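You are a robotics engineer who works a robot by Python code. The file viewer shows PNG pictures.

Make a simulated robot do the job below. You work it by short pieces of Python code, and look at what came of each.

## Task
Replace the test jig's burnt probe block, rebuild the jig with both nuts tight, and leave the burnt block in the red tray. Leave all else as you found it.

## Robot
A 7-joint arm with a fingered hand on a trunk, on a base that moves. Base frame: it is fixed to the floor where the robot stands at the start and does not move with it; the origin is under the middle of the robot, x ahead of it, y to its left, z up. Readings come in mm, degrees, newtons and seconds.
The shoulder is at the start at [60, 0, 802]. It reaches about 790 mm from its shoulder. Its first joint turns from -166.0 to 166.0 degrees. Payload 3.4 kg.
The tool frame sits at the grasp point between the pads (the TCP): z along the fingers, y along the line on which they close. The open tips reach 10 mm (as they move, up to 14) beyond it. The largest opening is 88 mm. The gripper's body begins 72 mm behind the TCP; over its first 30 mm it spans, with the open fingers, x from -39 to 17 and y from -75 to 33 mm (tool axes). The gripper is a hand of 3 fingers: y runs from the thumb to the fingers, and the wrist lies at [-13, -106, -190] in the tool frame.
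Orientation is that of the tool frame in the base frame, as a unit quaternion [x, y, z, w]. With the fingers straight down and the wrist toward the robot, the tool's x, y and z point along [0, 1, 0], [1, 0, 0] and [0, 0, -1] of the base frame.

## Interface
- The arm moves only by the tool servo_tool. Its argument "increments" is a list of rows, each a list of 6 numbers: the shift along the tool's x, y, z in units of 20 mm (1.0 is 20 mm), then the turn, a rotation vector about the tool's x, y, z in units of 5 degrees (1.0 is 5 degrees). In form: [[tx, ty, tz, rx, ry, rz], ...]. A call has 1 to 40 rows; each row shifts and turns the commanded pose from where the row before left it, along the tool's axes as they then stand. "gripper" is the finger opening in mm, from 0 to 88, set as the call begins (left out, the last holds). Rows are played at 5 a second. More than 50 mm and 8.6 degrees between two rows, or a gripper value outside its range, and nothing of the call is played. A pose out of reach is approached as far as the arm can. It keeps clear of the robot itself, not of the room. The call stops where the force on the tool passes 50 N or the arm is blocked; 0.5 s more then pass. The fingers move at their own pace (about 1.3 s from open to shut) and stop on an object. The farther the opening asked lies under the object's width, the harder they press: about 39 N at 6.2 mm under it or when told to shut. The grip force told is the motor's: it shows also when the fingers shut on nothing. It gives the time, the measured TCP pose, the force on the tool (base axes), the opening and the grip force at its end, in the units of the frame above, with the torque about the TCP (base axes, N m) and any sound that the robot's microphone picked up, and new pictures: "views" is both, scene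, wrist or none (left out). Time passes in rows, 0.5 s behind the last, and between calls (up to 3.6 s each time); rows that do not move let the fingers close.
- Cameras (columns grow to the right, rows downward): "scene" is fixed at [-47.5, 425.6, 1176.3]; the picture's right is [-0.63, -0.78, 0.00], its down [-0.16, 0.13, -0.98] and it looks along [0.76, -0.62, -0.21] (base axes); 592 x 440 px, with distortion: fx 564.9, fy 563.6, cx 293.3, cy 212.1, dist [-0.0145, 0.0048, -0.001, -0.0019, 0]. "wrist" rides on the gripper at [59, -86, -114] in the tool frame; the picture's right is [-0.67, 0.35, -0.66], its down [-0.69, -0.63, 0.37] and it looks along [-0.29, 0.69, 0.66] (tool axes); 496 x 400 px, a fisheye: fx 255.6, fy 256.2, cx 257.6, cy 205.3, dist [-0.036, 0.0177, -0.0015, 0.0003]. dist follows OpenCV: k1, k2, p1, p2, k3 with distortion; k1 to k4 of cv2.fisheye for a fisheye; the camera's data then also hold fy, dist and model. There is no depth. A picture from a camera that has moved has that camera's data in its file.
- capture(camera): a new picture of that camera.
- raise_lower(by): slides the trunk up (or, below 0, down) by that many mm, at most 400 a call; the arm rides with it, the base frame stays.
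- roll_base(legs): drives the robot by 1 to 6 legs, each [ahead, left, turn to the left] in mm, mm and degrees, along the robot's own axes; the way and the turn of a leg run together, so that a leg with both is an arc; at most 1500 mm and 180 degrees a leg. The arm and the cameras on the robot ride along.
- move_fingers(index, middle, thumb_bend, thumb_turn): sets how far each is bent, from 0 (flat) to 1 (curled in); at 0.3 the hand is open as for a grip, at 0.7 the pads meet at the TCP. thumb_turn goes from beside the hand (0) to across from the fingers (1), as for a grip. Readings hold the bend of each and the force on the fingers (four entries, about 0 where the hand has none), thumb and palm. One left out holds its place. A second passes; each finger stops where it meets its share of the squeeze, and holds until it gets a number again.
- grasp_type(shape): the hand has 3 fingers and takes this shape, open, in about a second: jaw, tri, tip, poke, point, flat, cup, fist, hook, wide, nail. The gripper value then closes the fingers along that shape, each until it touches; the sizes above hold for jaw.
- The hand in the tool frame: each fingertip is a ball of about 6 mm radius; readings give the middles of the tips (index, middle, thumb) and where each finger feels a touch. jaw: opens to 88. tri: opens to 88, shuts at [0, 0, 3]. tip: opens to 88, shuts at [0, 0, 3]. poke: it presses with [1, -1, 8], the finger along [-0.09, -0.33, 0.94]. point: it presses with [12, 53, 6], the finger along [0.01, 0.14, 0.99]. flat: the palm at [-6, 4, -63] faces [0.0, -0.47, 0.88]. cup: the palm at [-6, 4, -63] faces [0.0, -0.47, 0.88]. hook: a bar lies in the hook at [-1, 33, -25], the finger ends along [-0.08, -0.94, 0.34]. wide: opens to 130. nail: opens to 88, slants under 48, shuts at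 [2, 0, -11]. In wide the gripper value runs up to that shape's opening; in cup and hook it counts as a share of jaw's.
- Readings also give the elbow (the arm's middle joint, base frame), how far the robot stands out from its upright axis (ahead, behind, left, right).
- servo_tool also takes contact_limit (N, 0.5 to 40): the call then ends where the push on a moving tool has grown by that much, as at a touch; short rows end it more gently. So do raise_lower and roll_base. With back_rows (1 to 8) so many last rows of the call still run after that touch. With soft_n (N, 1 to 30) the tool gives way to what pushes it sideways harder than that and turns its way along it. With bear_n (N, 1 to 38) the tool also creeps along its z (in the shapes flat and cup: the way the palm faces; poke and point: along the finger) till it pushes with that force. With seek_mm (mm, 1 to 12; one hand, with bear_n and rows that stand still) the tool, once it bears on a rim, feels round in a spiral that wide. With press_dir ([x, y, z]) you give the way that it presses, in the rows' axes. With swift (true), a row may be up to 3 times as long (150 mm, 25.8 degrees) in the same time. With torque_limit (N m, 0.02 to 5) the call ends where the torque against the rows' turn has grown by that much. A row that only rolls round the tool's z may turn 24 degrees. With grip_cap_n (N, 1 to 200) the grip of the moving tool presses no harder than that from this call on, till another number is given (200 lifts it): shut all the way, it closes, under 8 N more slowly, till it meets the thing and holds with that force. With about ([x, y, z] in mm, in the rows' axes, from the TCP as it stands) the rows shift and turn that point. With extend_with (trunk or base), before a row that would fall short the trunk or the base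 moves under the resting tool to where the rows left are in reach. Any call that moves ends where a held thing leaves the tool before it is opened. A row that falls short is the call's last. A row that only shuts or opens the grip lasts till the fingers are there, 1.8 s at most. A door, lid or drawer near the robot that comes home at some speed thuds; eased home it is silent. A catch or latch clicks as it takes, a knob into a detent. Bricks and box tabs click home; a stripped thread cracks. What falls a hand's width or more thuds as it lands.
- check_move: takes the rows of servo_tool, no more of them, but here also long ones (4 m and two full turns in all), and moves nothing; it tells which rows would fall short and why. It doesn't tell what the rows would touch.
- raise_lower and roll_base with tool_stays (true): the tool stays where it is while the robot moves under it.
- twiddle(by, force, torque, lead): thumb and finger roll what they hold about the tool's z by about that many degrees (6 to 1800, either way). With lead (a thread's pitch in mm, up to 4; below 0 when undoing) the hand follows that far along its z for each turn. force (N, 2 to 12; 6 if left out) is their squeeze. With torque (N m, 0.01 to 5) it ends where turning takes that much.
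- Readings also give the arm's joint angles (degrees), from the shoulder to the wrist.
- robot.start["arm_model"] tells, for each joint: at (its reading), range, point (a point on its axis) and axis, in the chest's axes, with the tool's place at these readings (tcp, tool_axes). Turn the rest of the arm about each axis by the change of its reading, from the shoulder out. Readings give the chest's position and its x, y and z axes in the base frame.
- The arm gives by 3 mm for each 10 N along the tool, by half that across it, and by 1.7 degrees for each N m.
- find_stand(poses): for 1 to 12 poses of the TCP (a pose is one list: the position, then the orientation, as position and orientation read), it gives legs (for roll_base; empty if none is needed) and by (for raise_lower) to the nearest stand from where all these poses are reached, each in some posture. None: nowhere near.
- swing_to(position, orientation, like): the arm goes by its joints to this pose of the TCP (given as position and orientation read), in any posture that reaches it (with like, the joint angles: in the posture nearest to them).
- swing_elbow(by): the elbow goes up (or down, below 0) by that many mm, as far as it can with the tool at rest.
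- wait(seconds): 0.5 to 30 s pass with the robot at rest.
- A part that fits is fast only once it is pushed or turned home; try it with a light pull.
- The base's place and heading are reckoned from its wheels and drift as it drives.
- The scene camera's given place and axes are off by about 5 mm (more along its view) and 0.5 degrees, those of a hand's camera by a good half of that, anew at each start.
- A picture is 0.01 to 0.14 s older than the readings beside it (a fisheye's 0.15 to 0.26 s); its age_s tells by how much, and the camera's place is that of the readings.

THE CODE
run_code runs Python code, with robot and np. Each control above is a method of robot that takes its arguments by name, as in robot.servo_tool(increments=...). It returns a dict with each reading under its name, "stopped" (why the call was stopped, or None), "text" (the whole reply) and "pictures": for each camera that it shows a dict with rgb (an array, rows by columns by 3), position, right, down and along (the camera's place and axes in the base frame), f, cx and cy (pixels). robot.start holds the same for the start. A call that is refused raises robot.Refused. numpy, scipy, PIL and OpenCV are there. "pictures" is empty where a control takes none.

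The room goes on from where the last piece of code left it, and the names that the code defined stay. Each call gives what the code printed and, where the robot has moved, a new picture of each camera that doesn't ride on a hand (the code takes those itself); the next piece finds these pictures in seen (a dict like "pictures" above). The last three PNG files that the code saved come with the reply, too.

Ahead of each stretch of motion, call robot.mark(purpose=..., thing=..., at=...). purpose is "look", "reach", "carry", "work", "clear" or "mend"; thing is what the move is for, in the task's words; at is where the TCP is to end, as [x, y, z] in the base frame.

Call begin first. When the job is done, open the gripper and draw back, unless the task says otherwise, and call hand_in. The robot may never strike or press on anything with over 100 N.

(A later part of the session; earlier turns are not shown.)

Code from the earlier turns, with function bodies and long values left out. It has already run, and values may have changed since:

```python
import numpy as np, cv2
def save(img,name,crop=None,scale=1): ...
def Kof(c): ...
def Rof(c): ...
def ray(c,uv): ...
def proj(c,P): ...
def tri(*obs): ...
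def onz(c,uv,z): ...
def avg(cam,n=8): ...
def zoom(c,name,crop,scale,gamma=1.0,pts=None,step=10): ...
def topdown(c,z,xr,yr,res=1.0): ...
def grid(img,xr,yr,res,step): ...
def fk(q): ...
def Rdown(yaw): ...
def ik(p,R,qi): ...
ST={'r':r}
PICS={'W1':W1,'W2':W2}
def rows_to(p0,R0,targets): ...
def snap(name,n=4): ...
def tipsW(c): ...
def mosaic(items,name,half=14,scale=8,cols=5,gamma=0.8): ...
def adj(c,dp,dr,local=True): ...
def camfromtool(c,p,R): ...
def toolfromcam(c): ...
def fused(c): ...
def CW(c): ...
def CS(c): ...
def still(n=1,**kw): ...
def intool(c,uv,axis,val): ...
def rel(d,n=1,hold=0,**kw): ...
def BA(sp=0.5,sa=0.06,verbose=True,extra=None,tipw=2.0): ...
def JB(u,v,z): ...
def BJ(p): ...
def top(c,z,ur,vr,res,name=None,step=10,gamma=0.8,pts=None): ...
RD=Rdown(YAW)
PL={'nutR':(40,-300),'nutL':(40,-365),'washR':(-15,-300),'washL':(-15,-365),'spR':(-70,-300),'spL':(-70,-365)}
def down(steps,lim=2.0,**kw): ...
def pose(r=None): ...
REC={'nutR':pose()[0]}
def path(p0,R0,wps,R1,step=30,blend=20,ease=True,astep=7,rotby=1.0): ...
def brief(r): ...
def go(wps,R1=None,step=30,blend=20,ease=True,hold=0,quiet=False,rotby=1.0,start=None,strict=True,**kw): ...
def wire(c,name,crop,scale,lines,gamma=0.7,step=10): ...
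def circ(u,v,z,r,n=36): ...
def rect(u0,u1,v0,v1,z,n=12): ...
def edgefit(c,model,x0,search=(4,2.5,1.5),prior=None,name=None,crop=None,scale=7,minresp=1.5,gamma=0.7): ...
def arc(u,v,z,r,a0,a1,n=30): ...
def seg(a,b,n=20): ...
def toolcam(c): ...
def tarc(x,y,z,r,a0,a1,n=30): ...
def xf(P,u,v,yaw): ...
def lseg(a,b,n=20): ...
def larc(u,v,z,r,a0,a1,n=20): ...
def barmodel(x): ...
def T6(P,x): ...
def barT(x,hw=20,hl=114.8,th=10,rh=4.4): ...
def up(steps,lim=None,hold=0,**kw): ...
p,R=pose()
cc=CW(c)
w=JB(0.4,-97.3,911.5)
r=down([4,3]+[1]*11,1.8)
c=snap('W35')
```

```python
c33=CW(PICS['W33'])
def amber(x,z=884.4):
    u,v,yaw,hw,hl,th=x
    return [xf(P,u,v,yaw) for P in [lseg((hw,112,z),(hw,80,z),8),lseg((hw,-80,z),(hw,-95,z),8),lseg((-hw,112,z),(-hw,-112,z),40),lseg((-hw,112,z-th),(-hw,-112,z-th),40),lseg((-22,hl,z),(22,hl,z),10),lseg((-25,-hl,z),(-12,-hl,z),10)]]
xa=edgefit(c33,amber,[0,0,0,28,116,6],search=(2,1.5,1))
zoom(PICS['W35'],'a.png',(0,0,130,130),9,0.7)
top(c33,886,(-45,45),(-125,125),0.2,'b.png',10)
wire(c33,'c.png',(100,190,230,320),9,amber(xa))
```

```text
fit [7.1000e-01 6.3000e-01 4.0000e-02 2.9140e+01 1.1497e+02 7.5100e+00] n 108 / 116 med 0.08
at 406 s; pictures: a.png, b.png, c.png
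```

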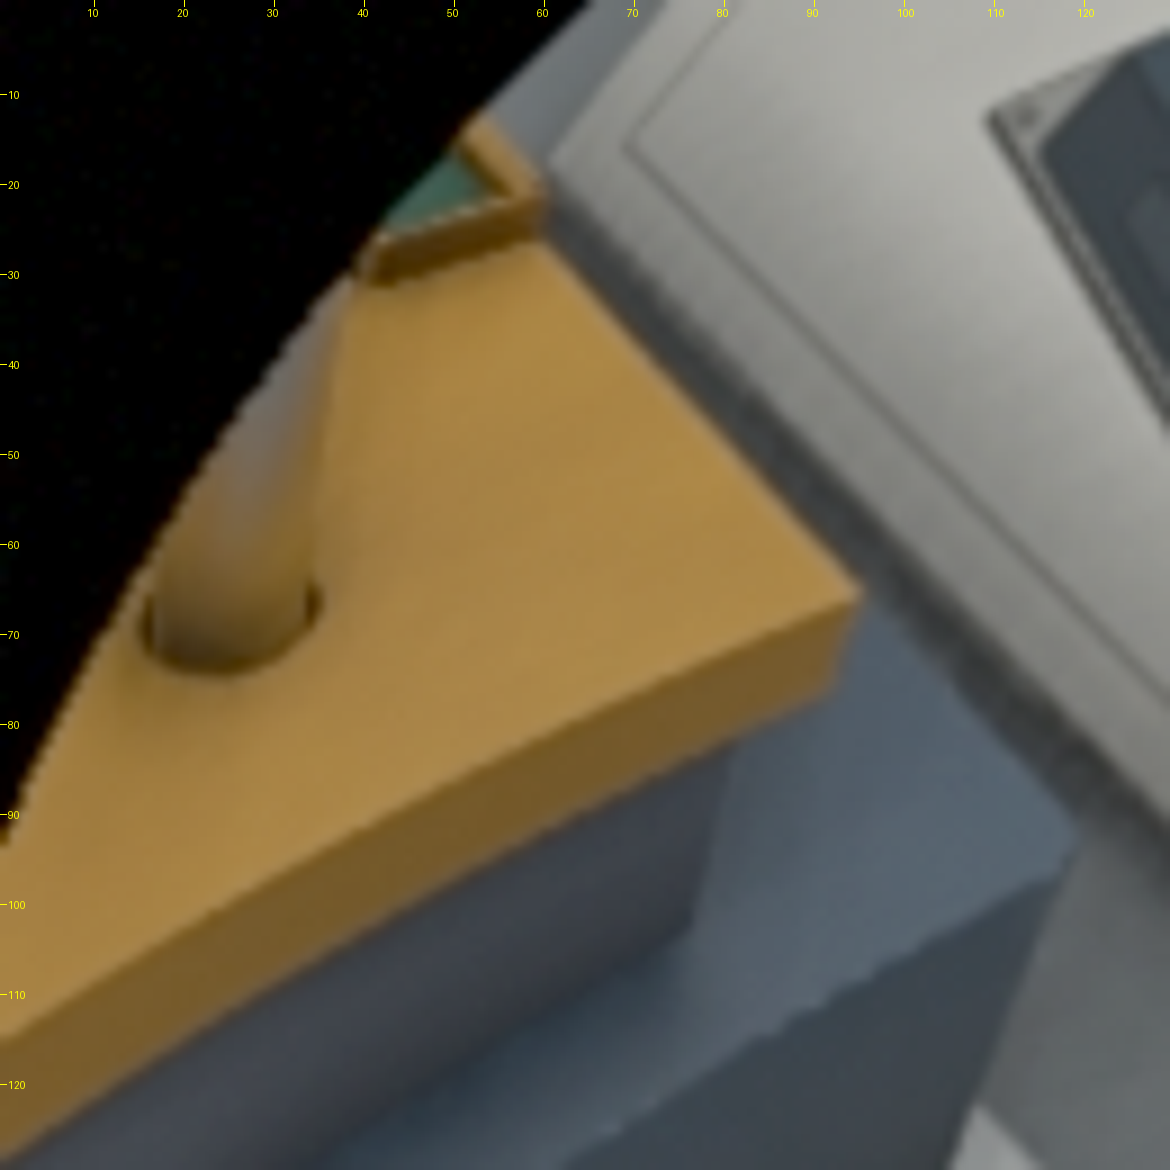

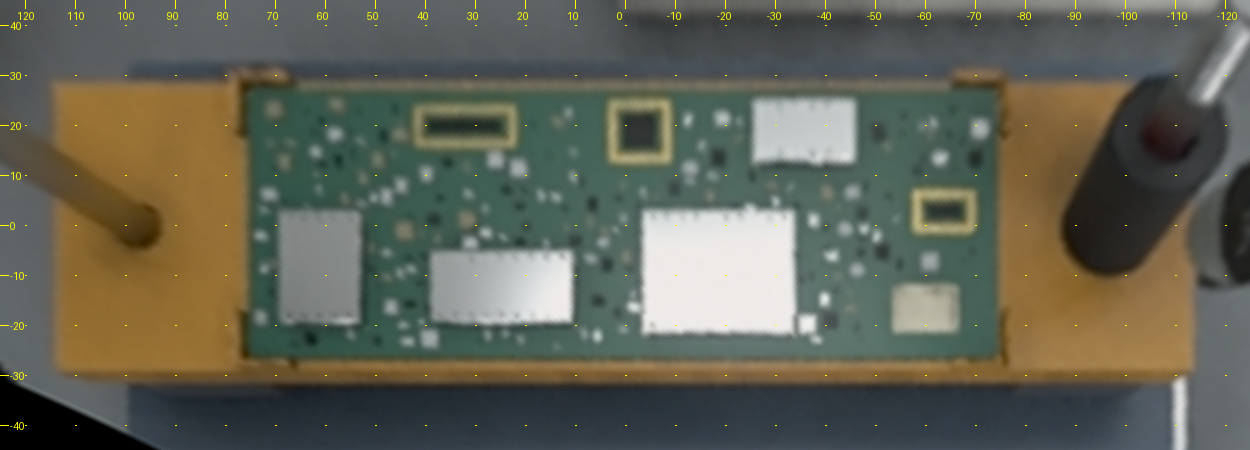

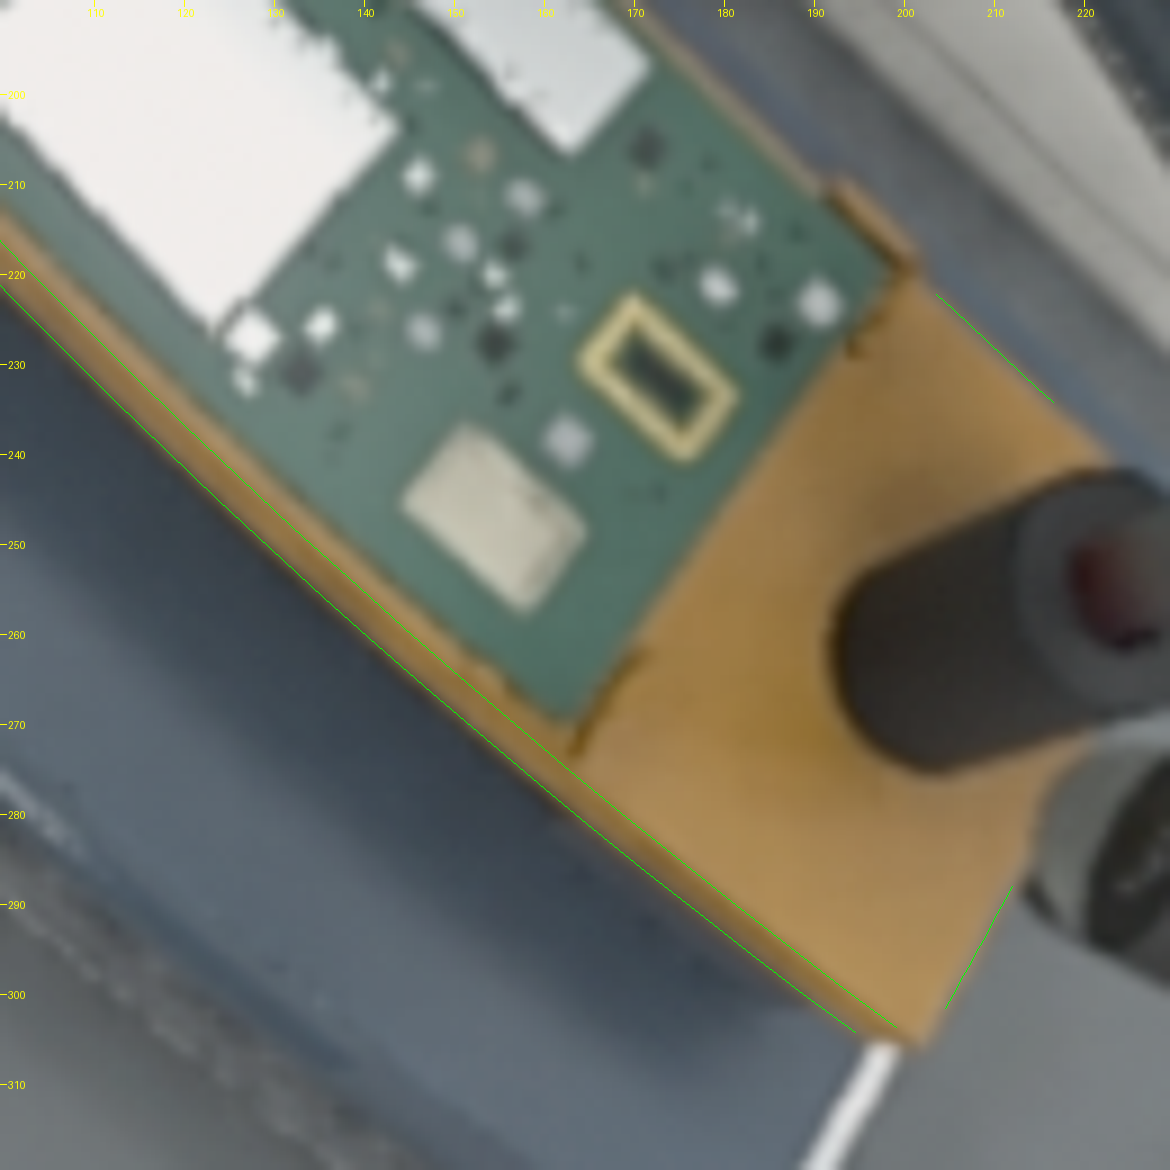

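```python
p,R=pose(); REC['spR']=p
robot.mark(purpose='clear',thing='right spacer',at=(p+[0,0,40]).tolist())
still(2,gripper=40)
robot.mark(purpose='reach',thing='amber plate with its board',at=JB(0,0,884.5).tolist())
go([p+[0,0,130],JB(20,-130,985)],RD,step=32,blend=45,quiet=True)
r=robot.grasp_type(shape='jaw'); ST['r']=r
go([JB(0,0,985),JB(0,0,910)],RD,step=28,blend=35,hold=3,gripper=74)
c=snap('W36'); cc=CW(c)
def amber2(x,z=884.4,hw=29.1,hl=115):
    u,v,yaw=x
    return [xf(P,u,v,yaw) for P in [lseg((hw,112,z),(hw,80,z),10),lseg((hw,-80,z),(hw,-112,z),10),lseg((-hw,112,z),(-hw,20,z),20),lseg((-hw,-50,z),(-hw,-112,z),15),lseg((-25,hl,z),(25,hl,z),14),lseg((-25,-hl,z),(-5,-hl,z),10)]]
xa=edgefit(cc,amber2,[0,0,0],search=(3,1.5,1),name='a.png')
```

```text
stopped: None | t=407.1 position=[833.0, -182.6, 845.1] orientation=[0.643, 0.766, -0.001, -0.003] wrist_force=[0.9, 0.0, -0.1] grip_width=37.8 grasp_force=0.1 finger forces=[0.0, 0.1, 0.1, 0.0, 0.0, 0.0] fingertips=[[6.4, 25.2, 3.3], [-6.3, 26.1, 2.6], [-0.1, -27.6, 3.3]] joint angles=[37.9, 31.1, 0.0, 86.3, 37.1, 38.7, -63.4] J= [  47.9 -239.2  845.1]
   >> mean force: [-0.03, -0.27, 0.53]
   err [0.9 0.8 0.7] ang [-0.05 -0.03 -0.04] J [  21.  -129.3  985.7]
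stopped: None | t=413.3 position=[742.7, 43.7, 911.4] orientation=[0.643, 0.766, 0.0, 0.0] wrist_force=[0.2, -0.1, 0.1] grip_width=75.4 grasp_force=0.0 finger forces=[0.0, 0.1, 0.0, 0.0, 0.1, 0.0] fingertips=[[5.2, 42.5, 2.5], [-8.9, 43.0, 3.6], [0.7, -43.9, 3.4]] joint angles=[15.8, -4.6, 7.8, 120.2, 12.4, 28.3, -17.8] J= [-1.600e+00 -6.000e-01  9.114e+02]
   >> mean force: [0.04, -0.24, -0.1]
   err [-1.4 -0.9  1.8] ang [-0.01  0.02 -0.04] J [-1.500e+00 -6.000e-01  9.118e+02]
   fit [0.35 0.35 0.06] n 71 / 79 med 0.18
at 413 s; pictures: scene, a.png
```

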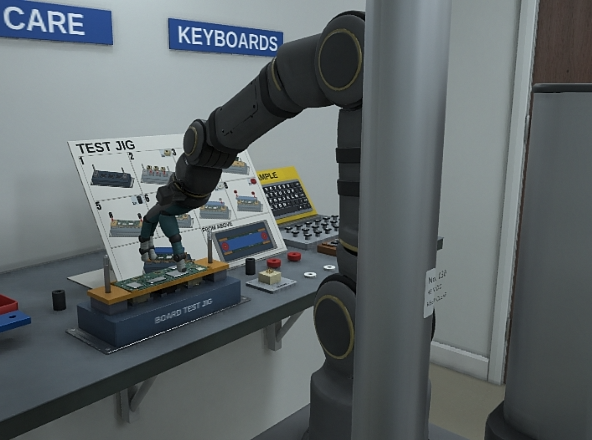

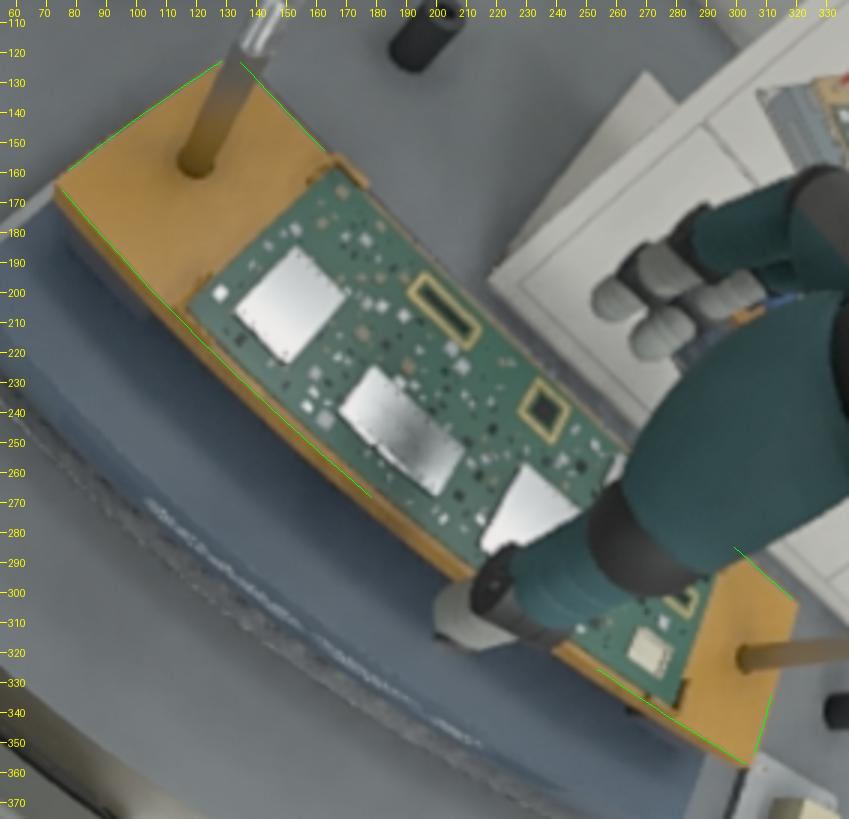

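```python
w=JB(xa[0]+0.3,xa[1]+0.8,884.2)
go([[w[0],w[1],898],w],RD,step=10,hold=0)
r=still(3,gripper=0,grip_cap_n=14)
c=snap('W37'); 
def ambT(x,hw=29.1,hl=115,rh=4.2):
    return [T6(P,x) for P in [lseg((112,hw,0),(82,hw,0),12),lseg((-95,hw,0),(-112,hw,0),8),lseg((112,-hw,0),(20,-hw,0),20),lseg((-50,-hw,0),(-112,-hw,0),15),lseg((hl,-25,0),(hl,0,0),12),lseg((-hl,-25,0),(-hl,-5,0),10),tarc(98,0,0,rh,-150,30,12),tarc(-98,0,0,rh,-90,90,10)]]
x37=edgefit(toolcam(c),lambda x:ambT(x)[:6],[-1,0,0,0,0,0],prior=[5,.5,1,1,1,3],search=(3,1.5,1),name='a.png')
S6=avg('scene'); zoom(S6,'c.png',(75,215,245,325),7,0.7)
```

```text
stopped: None | t=415.1 position=[743.6, 47.0, 882.5] orientation=[0.643, 0.766, 0.0, 0.0] wrist_force=[0.4, 0.1, 0.3] grip_width=75.4 grasp_force=0.1 finger forces=[0.0, 0.0, 0.0, 0.0, 0.1, 0.0] fingertips=[[5.2, 42.5, 2.5], [-8.9, 43.0, 3.6], [0.7, -43.9, 3.4]] joint angles=[15.3, -1.6, 7.9, 123.0, 13.5, 22.4, -19.1] J= [-2.000e-01  2.500e+00  8.825e+02]
   err [-0.4  0.7 -3. ] ang [-0.02 -0.   -0.08] J [4.000e-01 1.900e+00 8.812e+02]
stopped: None | t=417.0 position=[743.9, 47.1, 882.0] orientation=[0.642, 0.767, -0.001, 0.0] wrist_force=[0.3, 0.2, 0.4] grip_width=50.4 grasp_force=14.1 finger forces=[8.3, 3.5, 0.0, 0.0, 12.8, 0.0] fingertips=[[3.7, 29.3, 3.1], [-8.9, 28.9, 2.8], [-0.4, -33.2, 3.2]] joint angles=[15.3, -1.5, 7.9, 123.0, 13.6, 22.4, -19.1] J= [2.00e-01 2.50e+00 8.82e+02]
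   >> mean force: [0.51, 0.02, 0.03]
   >> touch: [[5.9, 28.0, -1.6], [-9.0, 27.1, -1.1], [-0.3, -29.8, 1.3]]
   fit [-1.34  0.3  -0.86  0.13  0.16 -0.17] n 32 / 77 med 0.09
at 417 s; pictures: scene, a.png, c.png
```

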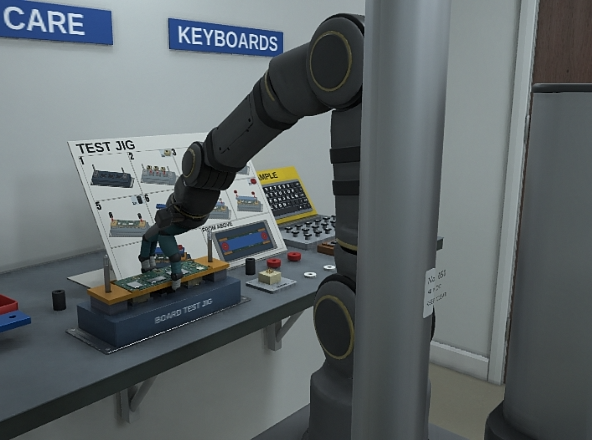

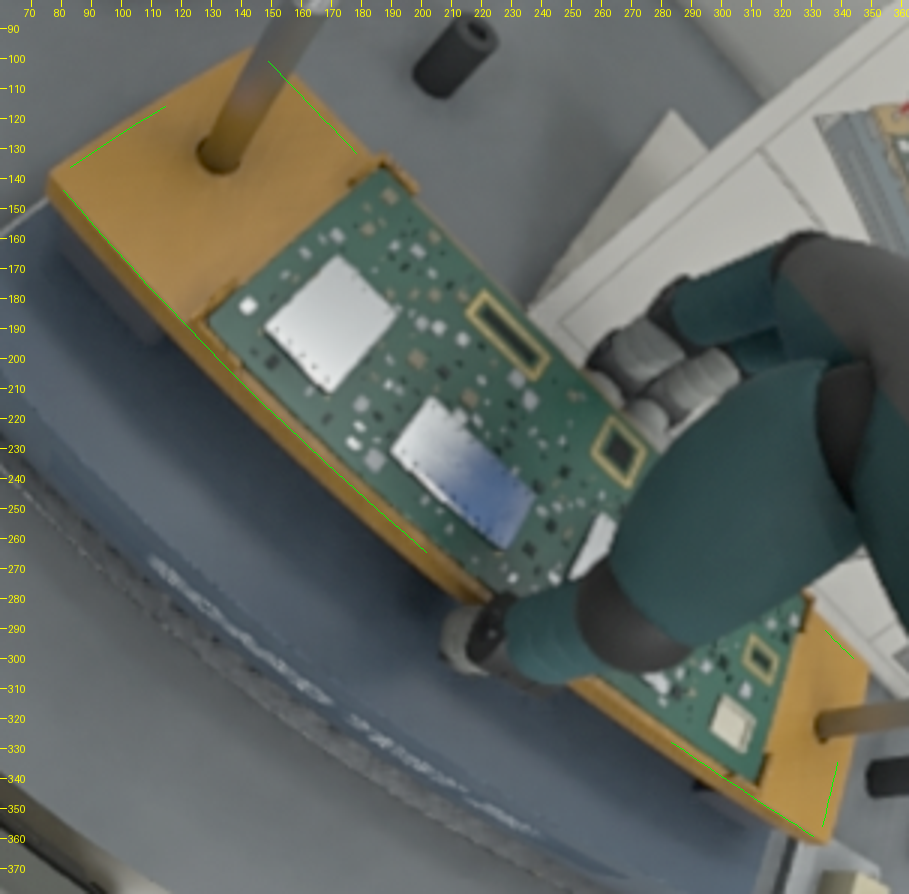

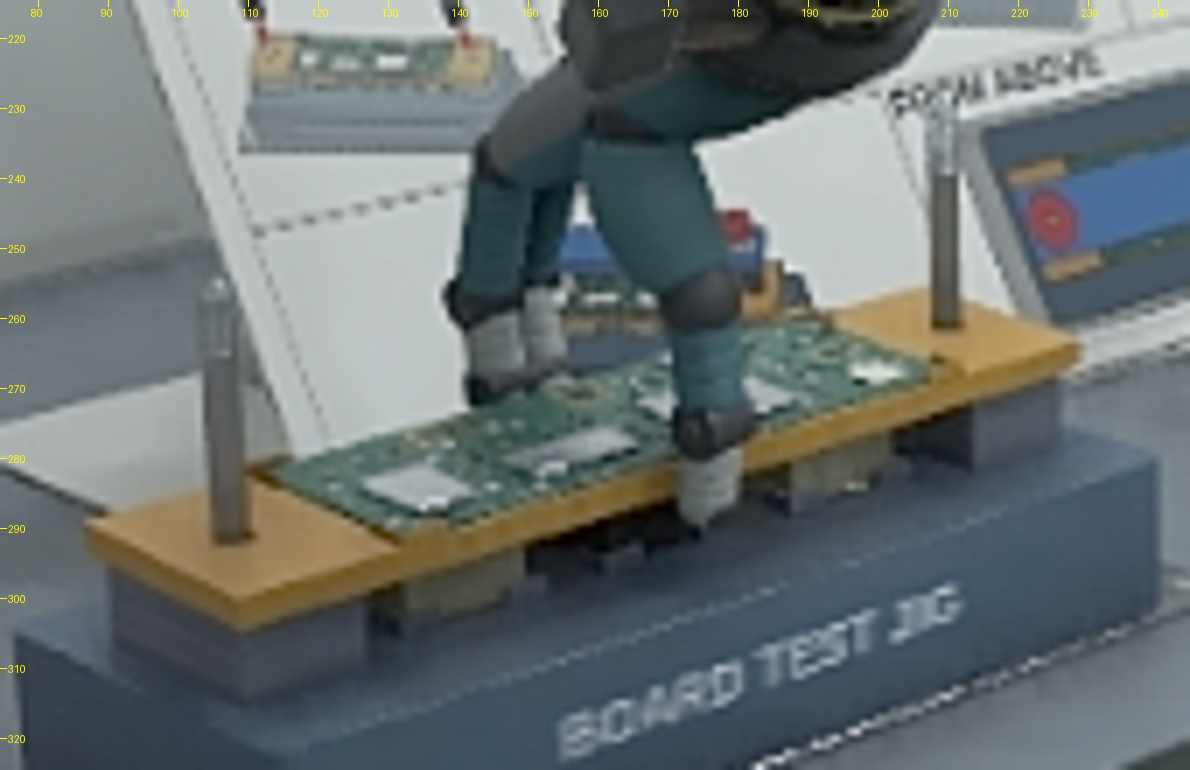

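```python
robot.mark(purpose='mend',thing='amber plate with its board',at=JB(0,1,884.7).tolist())
still(1,gripper=68)
r=rel([0,0,-3.0],hold=2)
c=snap('W38'); print(BJ(fused(c)[0]))
x38=edgefit(toolcam(c),lambda x:ambT(x)[:6],[-1,0,0,0,0,0],prior=[5,3,3,.05,.05,3],search=(4,3,1.5,1),name='a.png')
```

```text
stopped: None | t=418.4 position=[743.6, 47.0, 882.7] orientation=[0.643, 0.766, 0.0, 0.0] wrist_force=[0.0, 0.7, -0.2] grip_width=70.1 grasp_force=0.0 finger forces=[0.0, 0.1, 0.0, 0.0, 0.0, 0.0] fingertips=[[4.8, 39.7, 4.0], [-8.9, 41.0, 2.7], [-0.9, -40.4, 2.9]] joint angles=[15.3, -1.6, 8.0, 123.0, 13.5, 22.4, -19.1] J= [-2.000e-01  2.500e+00  8.827e+02]
   >> mean force: [0.52, 0.06, -0.68]
stopped: None | t=419.1 position=[744.9, 46.4, 883.9] orientation=[0.643, 0.766, 0.0, 0.0] wrist_force=[-0.6, 0.2, 0.0] grip_width=69.9 grasp_force=0.1 finger forces=[0.0, 0.1, 0.1, 0.1, 0.0, 0.1] fingertips=[[4.8, 39.7, 4.0], [-8.9, 40.6, 2.5], [-0.9, -40.4, 2.9]] joint angles=[15.3, -1.8, 7.9, 122.7, 13.3, 23.0, -18.9] J= [  1.    1.7 883.9]
   >> mean force: [0.34, 0.26, 0.41]
[1.500e+00 6.000e-01 8.841e+02]
   fit [-1.02 -1.09 -1.04 -0.05  0.02 -0.49] n 58 / 77 med 0.12
at 419 s; pictures: scene, a.png
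```

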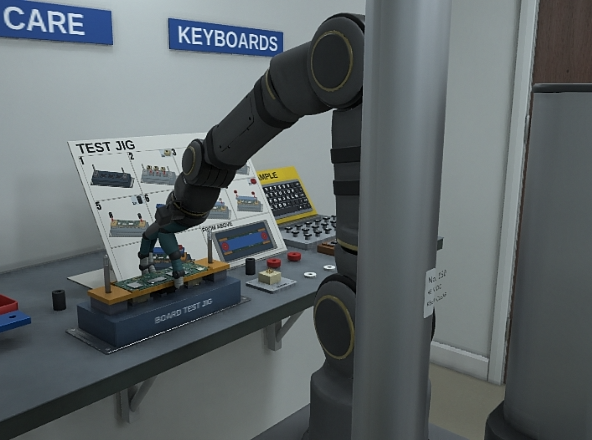

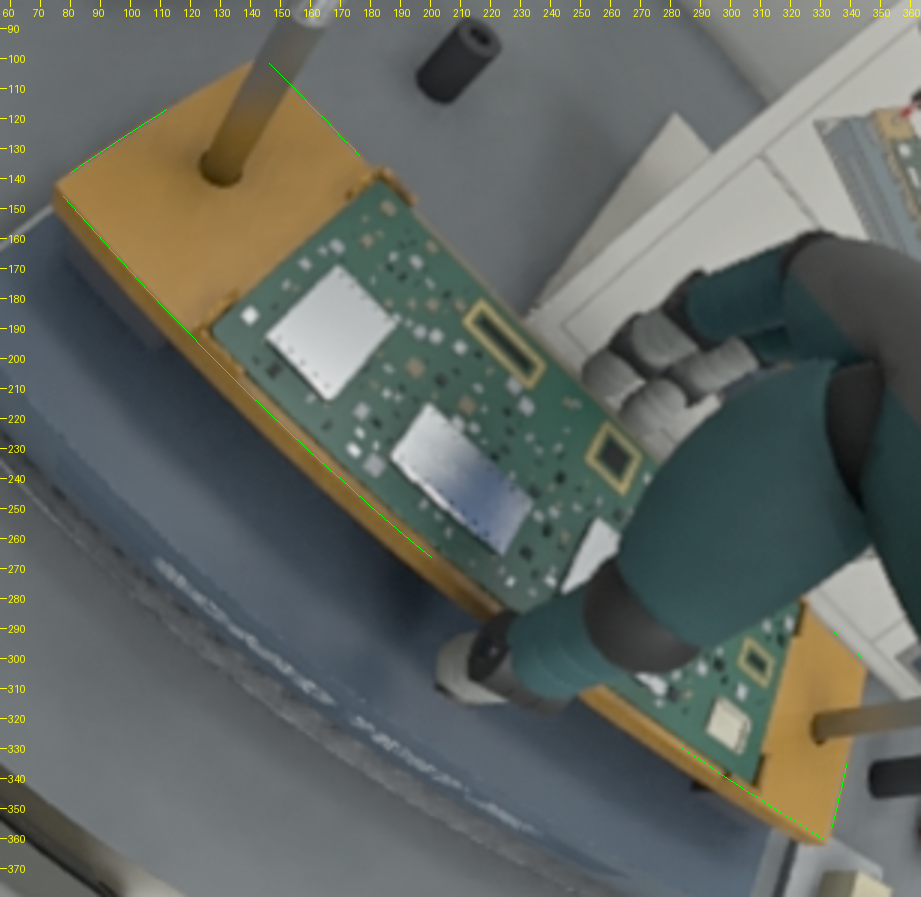

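```python
S7=avg('scene'); 
wire(CS(S7),'c.png',(75,215,245,325),7,[rect(-29.1,29.1,-115,115,884.4),seg((-29.1,-115,876.5),(-29.1,115,876.5))])
x38=edgefit(toolcam(c),lambda x:ambT(x)[:6],[-2.5,-1,-2,0,0,0],prior=[5,3,3,1,1,3],search=(4,3,1.5,1),name='a.png')
wire(toolcam(c),'b.png',(270,260,370,380),9,ambT(x38))
```

```text
fit [-0.48  0.36 -0.27  1.08 -0.4  -0.1 ] n 64 / 77 med 0.14
at 419 s; pictures: c.png, a.png, b.png
```

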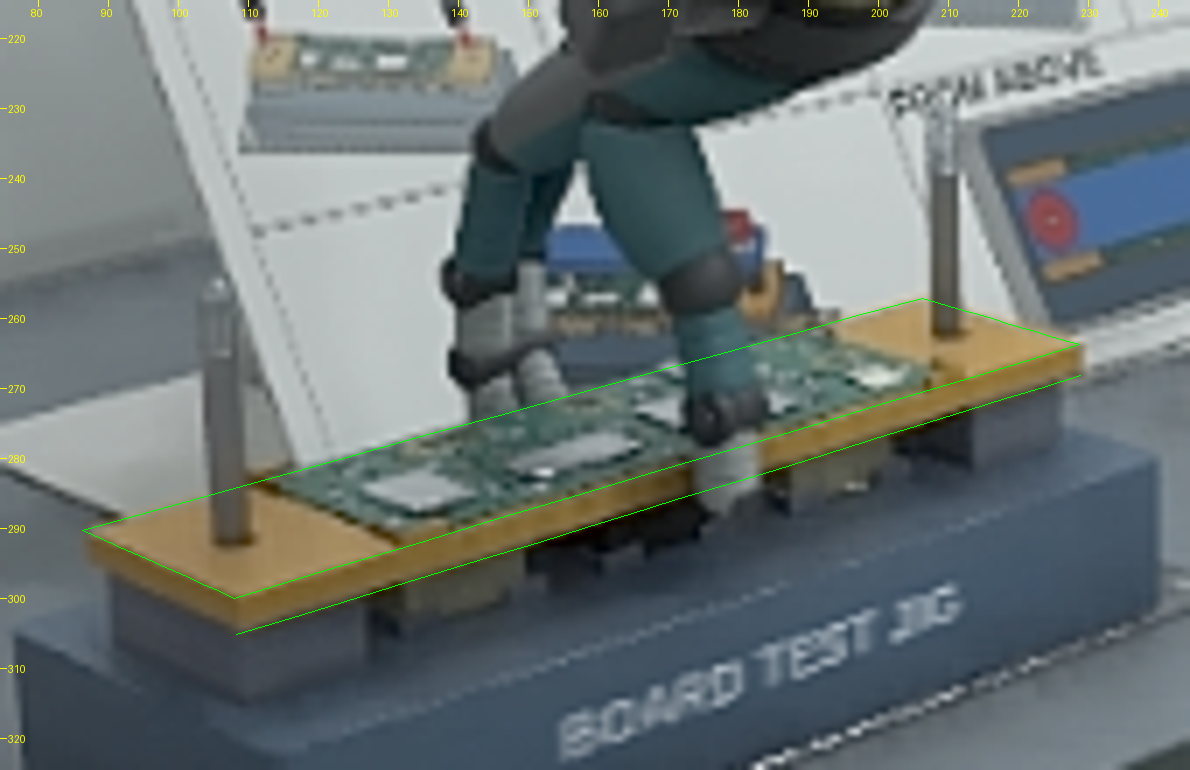

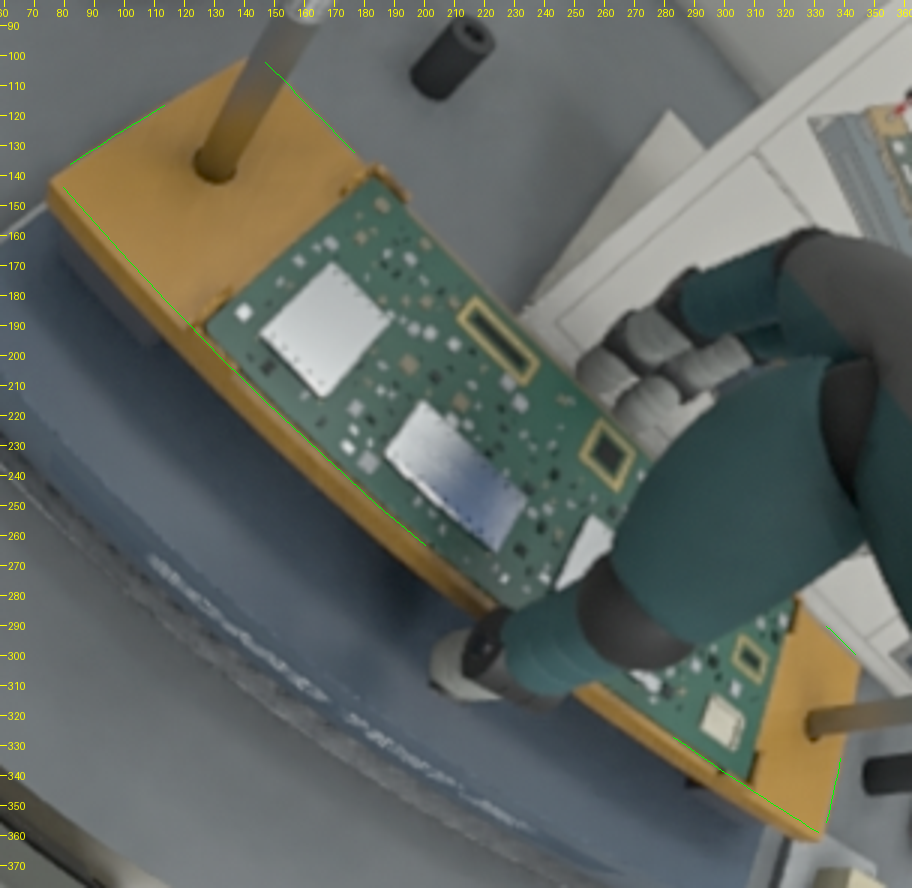

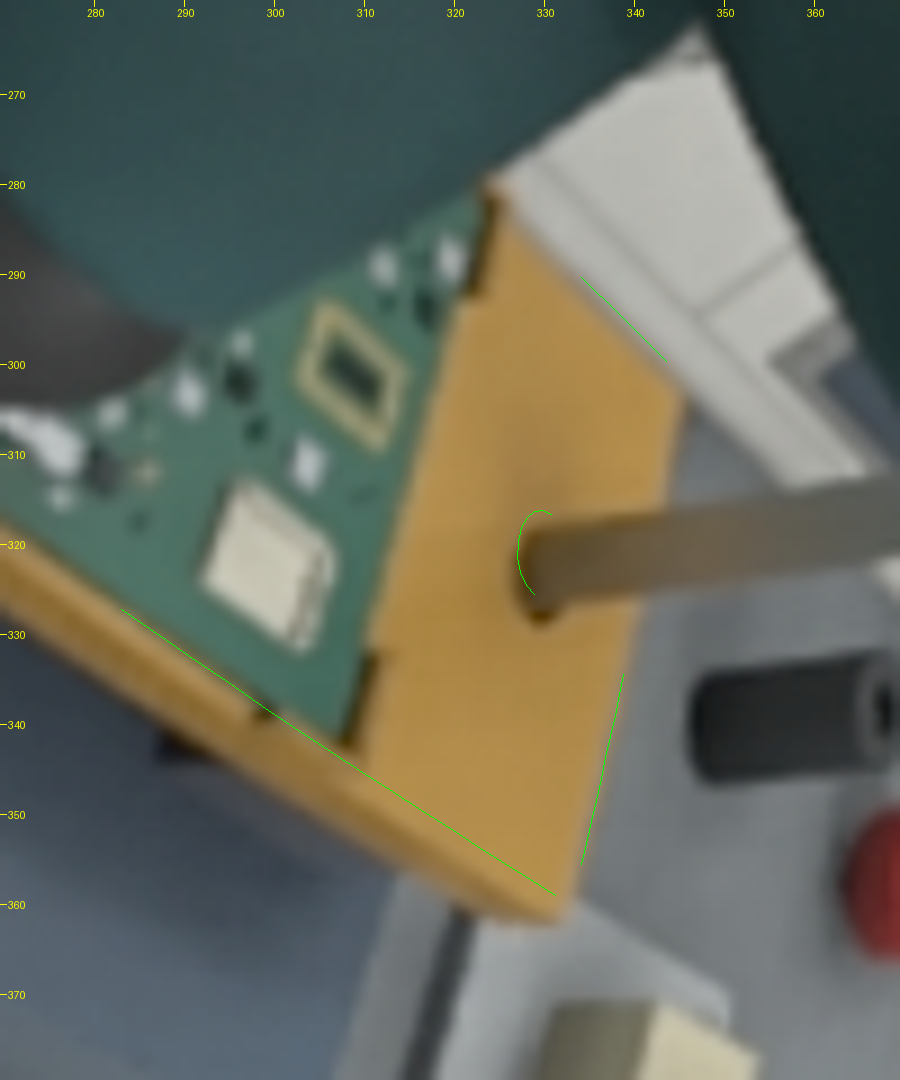

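```python
def chan(c,w):
    o=dict(c); g=255*(c['rgb']/255.)**0.7; v=np.clip(128+g@np.array(w,float),0,255); o['rgb']=np.repeat((255*(v/255)**(1/0.7))[...,None],3,2); return o
AMB=(0.8,0,-0.8)
def ambT(x,hw=29.1,hl=115,th=7.6):
    return [T6(P,x) for P in [lseg((113,hw,0),(108,hw,0),4),lseg((92,hw,0),(82,hw,0),8),lseg((-84,hw,0),(-113,hw,0),12),lseg((112,-hw,th),(20,-hw,th),24),lseg((-50,-hw,th),(-112,-hw,th),18),lseg((hl,-27,0),(hl,26,0),20),lseg((-hl,-27,0),(-hl,-12,0),8),lseg((-hl,10,0),(-hl,27,0),8)]]
x38=edgefit(chan(toolcam(c),AMB),ambT,[-1,-1,-.5,0,0,0],prior=[5,3,3,.1,.1,3],search=(4,3,1.5,1)); wire(toolcam(c),'a.png',(60,80,370,380),3.6,ambT(x38))
x36=edgefit(chan(toolcam(PICS['W36']),AMB),ambT,[1,1,27,0,0,0],prior=[5,3,3,.1,.1,3],search=(4,3,1.5,1))
```

```text
fit [-1.03 -1.57 -0.88  0.03 -0.02 -0.06] n 99 / 102 med 0.1
   fit [ 0.8   1.55 26.76 -0.08  0.11 -0.13] n 96 / 102 med 0.11
at 419 s; pictures: a.png
```

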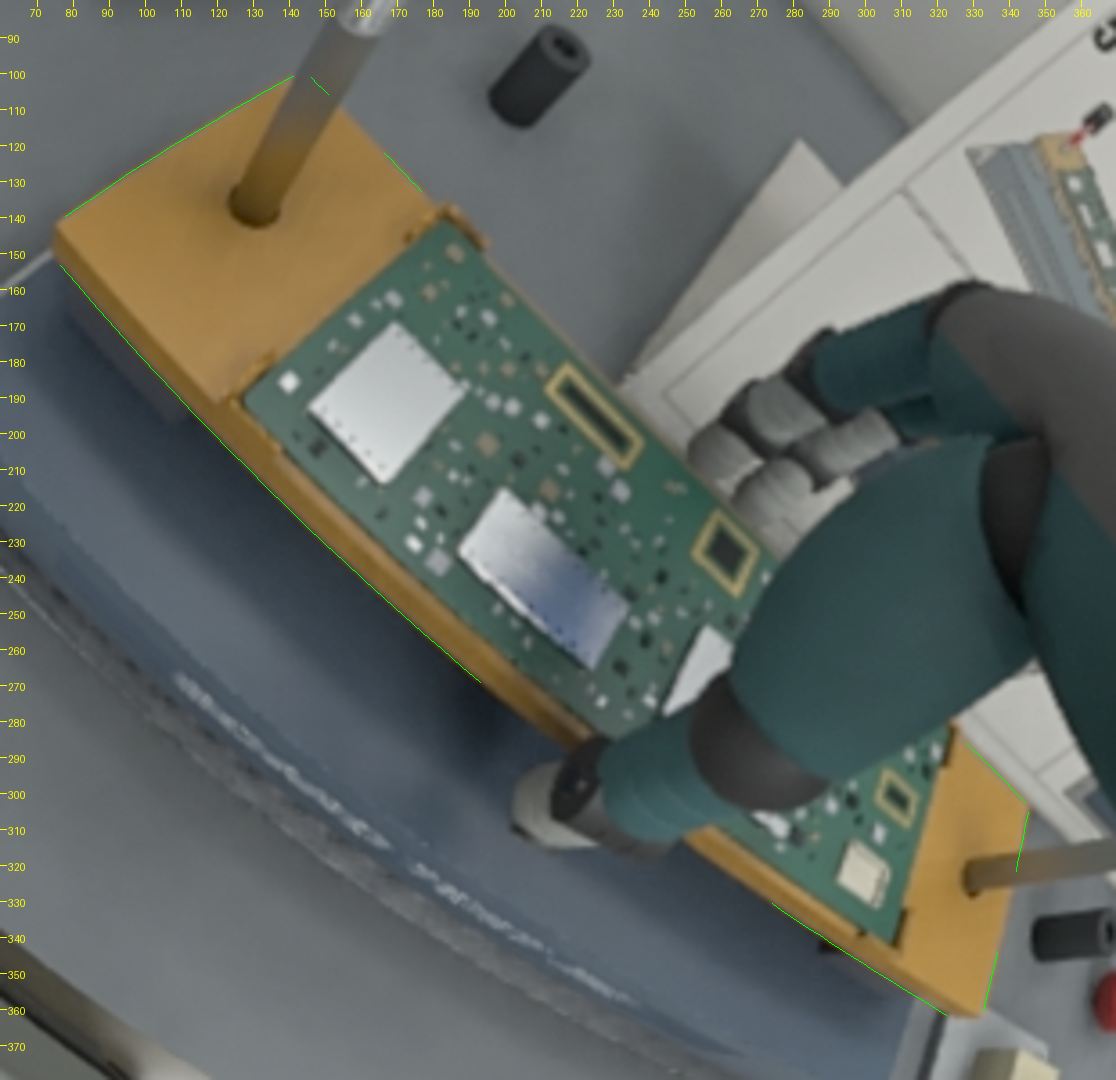

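```python
robot.mark(purpose='reach',thing='amber plate with its board',at=JB(0,1,885).tolist())
r=rel([0,-0.8,-0.8],hold=1)
r=still(3,gripper=0,grip_cap_n=14)
c=snap('W39'); x39=edgefit(chan(toolcam(c),AMB),ambT,[-1,-1,0,0,0,0],prior=[5,3,3,2,1,3],search=(4,3,1.5,1)); wire(toolcam(c),'a.png',(60,80,370,380),3.6,ambT(x39))
```

```text
stopped: None | t=419.6 position=[744.2, 45.5, 884.3] orientation=[0.642, 0.767, 0.0, 0.0] wrist_force=[0.3, -0.9, 0.0] grip_width=69.9 grasp_force=0.0 finger forces=[0.0, 0.0, 0.1, 0.0, 0.0, 0.1] fingertips=[[4.8, 39.7, 4.0], [-8.9, 40.6, 2.5], [-0.9, -40.4, 2.9]] joint angles=[15.3, -2.0, 8.0, 122.7, 13.2, 23.1, -18.7] J= [2.000e-01 9.000e-01 8.843e+02]
stopped: None | t=421.2 position=[744.2, 45.4, 884.0] orientation=[0.643, 0.766, 0.0, 0.0] wrist_force=[1.1, 0.0, 0.5] grip_width=52.7 grasp_force=14.4 finger forces=[7.8, 5.0, 0.0, 0.0, 12.8, 0.1] fingertips=[[5.1, 32.0, 2.9], [-9.8, 32.7, 3.1], [-0.4, -33.4, 3.5]] joint angles=[15.3, -1.9, 7.9, 122.7, 13.3, 23.1, -18.7] J= [2.00e-01 8.00e-01 8.84e+02]
   >> mean force: [0.15, 0.12, 0.01]
   >> touch: [[5.3, 27.8, 3.0], [-8.2, 27.7, 3.1], [0.5, -30.0, 2.7]]
   fit [-1.28 -0.83  0.2   0.02 -0.   -0.01] n 99 / 102 med 0.1
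at 421 s; pictures: scene, a.png
```

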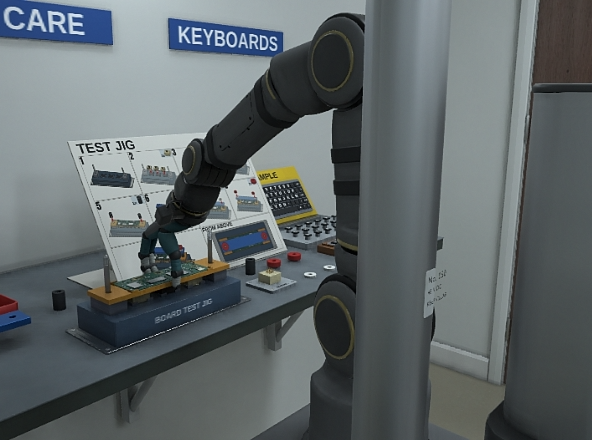

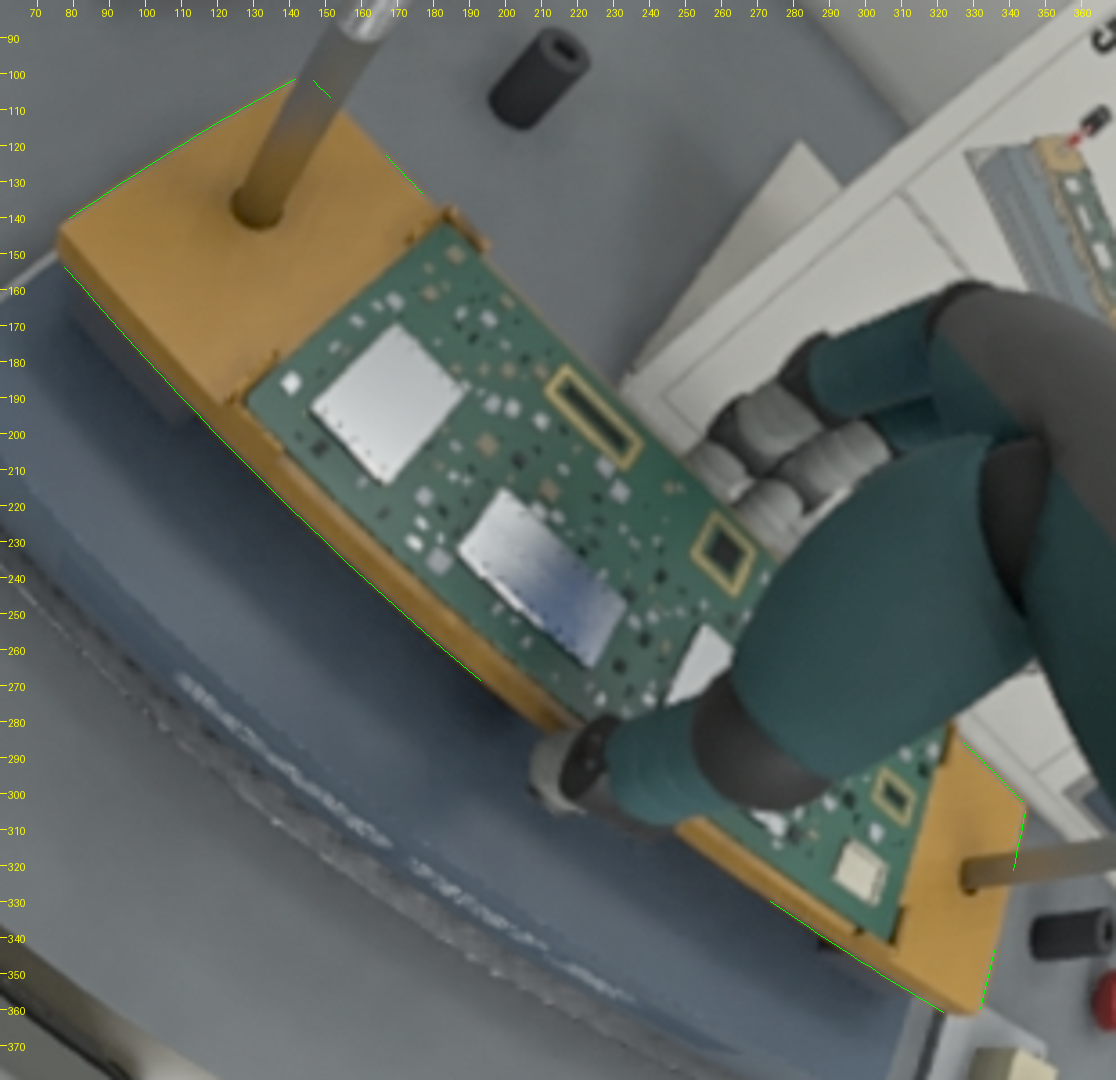

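```python
PL['amber']=(-25,300)
robot.mark(purpose='carry',thing='amber plate with its board',at=JB(*PL['amber'],829).tolist())
def ambfit(name,x0,show=None):
    c=snap(name); x=edgefit(chan(toolcam(c),AMB),ambT,x0,prior=[5,1,2,2,3,3],search=(5,3,1.5,1))
    if show: wire(toolcam(c),show,(40,60,390,400),3.3,ambT(x))
    return x
r=up([2,3,4,4,4,5],5,hold=3)
x40=ambfit('W40',x39,'a.png')
S7=avg('scene'); zoom(S7,'c.png',(75,215,245,325),7,0.7)
```

```text
stopped: None | t=423.2 position=[744.0, 47.8, 907.1] orientation=[0.643, 0.766, 0.0, 0.0] wrist_force=[0.5, -0.7, -2.6] grip_width=52.7 grasp_force=13.6 finger forces=[7.9, 5.2, 0.1, 0.0, 12.5, 0.1] fingertips=[[5.1, 32.0, 2.9], [-9.8, 32.7, 3.1], [-0.4, -33.4, 3.5]] joint angles=[15.4, -4.1, 7.9, 120.3, 11.9, 27.5, -17.0] J= [4.000e-01 3.200e+00 9.071e+02]
   >> mean force: [0.25, -0.19, -1.22]
   >> touch: [[4.9, 28.5, 2.8], [-8.8, 28.2, 3.2], [-0.4, -29.5, 2.6]]
   fit [-1.73 -0.95  0.04  0.85  0.69 -0.14] n 95 / 102 med 0.12
at 423 s; pictures: scene, a.png, c.png
```

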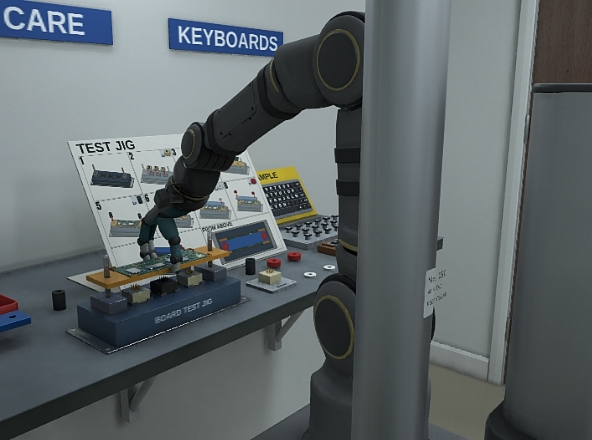

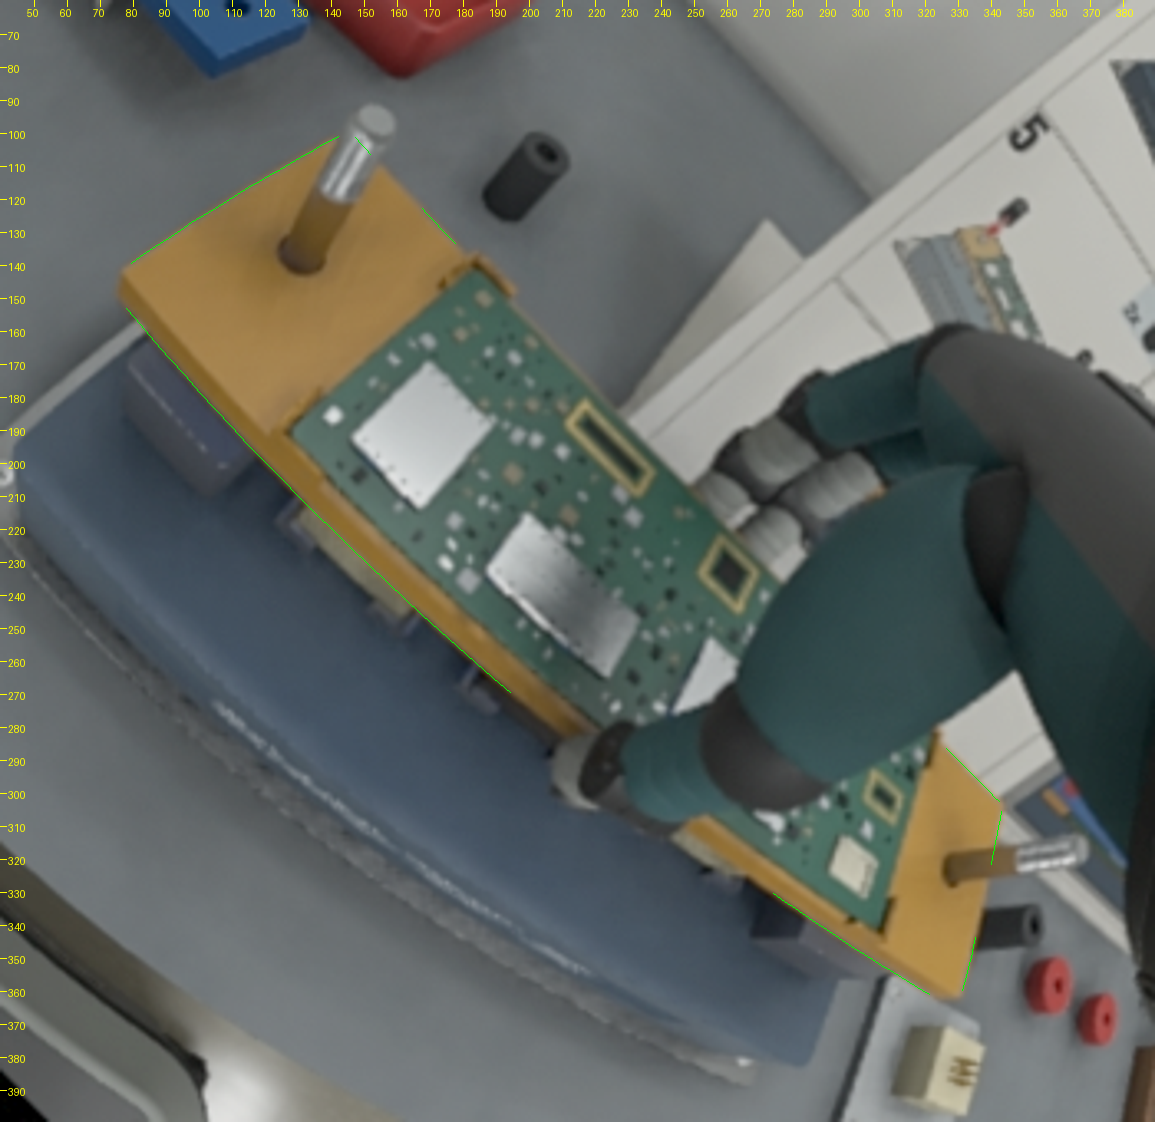

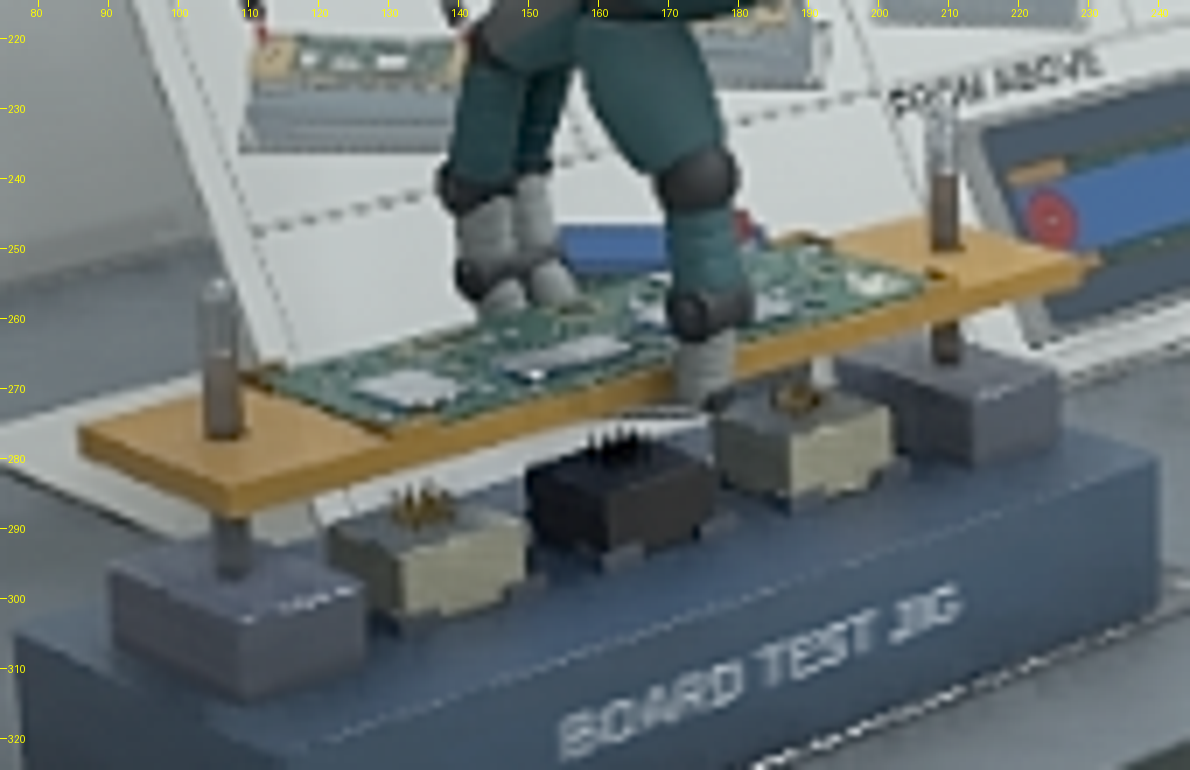

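```python
rows=[[-0.4/20,0,-3/20,0,0,0]]+[[-0.08/20,0,-5/20,0,0,0]]*10+[[0.]*6]*2
r=robot.servo_tool(increments=rows,contact_limit=4); ST['r']=r; brief(r)
x41=ambfit('W41',x40,'a.png')
S7=avg('scene'); zoom(S7,'c.png',(75,195,245,325),7,0.7)
```

```text
stopped: None | t=426.0 position=[744.5, 46.0, 961.7] orientation=[0.643, 0.766, 0.0, 0.0] wrist_force=[0.6, -0.2, -1.5] grip_width=52.6 grasp_force=14.3 finger forces=[7.9, 5.1, 0.0, 0.1, 12.9, 0.1] fingertips=[[5.1, 32.0, 2.9], [-9.8, 32.1, 3.1], [-0.4, -33.4, 3.5]] joint angles=[15.7, -7.1, 7.7, 113.3, 10.1, 37.5, -14.7] J= [6.000e-01 1.300e+00 9.617e+02]
   >> mean force: [-0.16, -0.1, -1.42]
   >> touch: [[5.0, 27.3, 3.0], [-10.2, 27.8, 2.7], [0.4, -28.9, 2.2]]
   fit [-2.37 -1.25 -0.8   1.82  0.12 -0.61] n 87 / 102 med 0.14
at 426 s; pictures: scene, a.png, c.png
```

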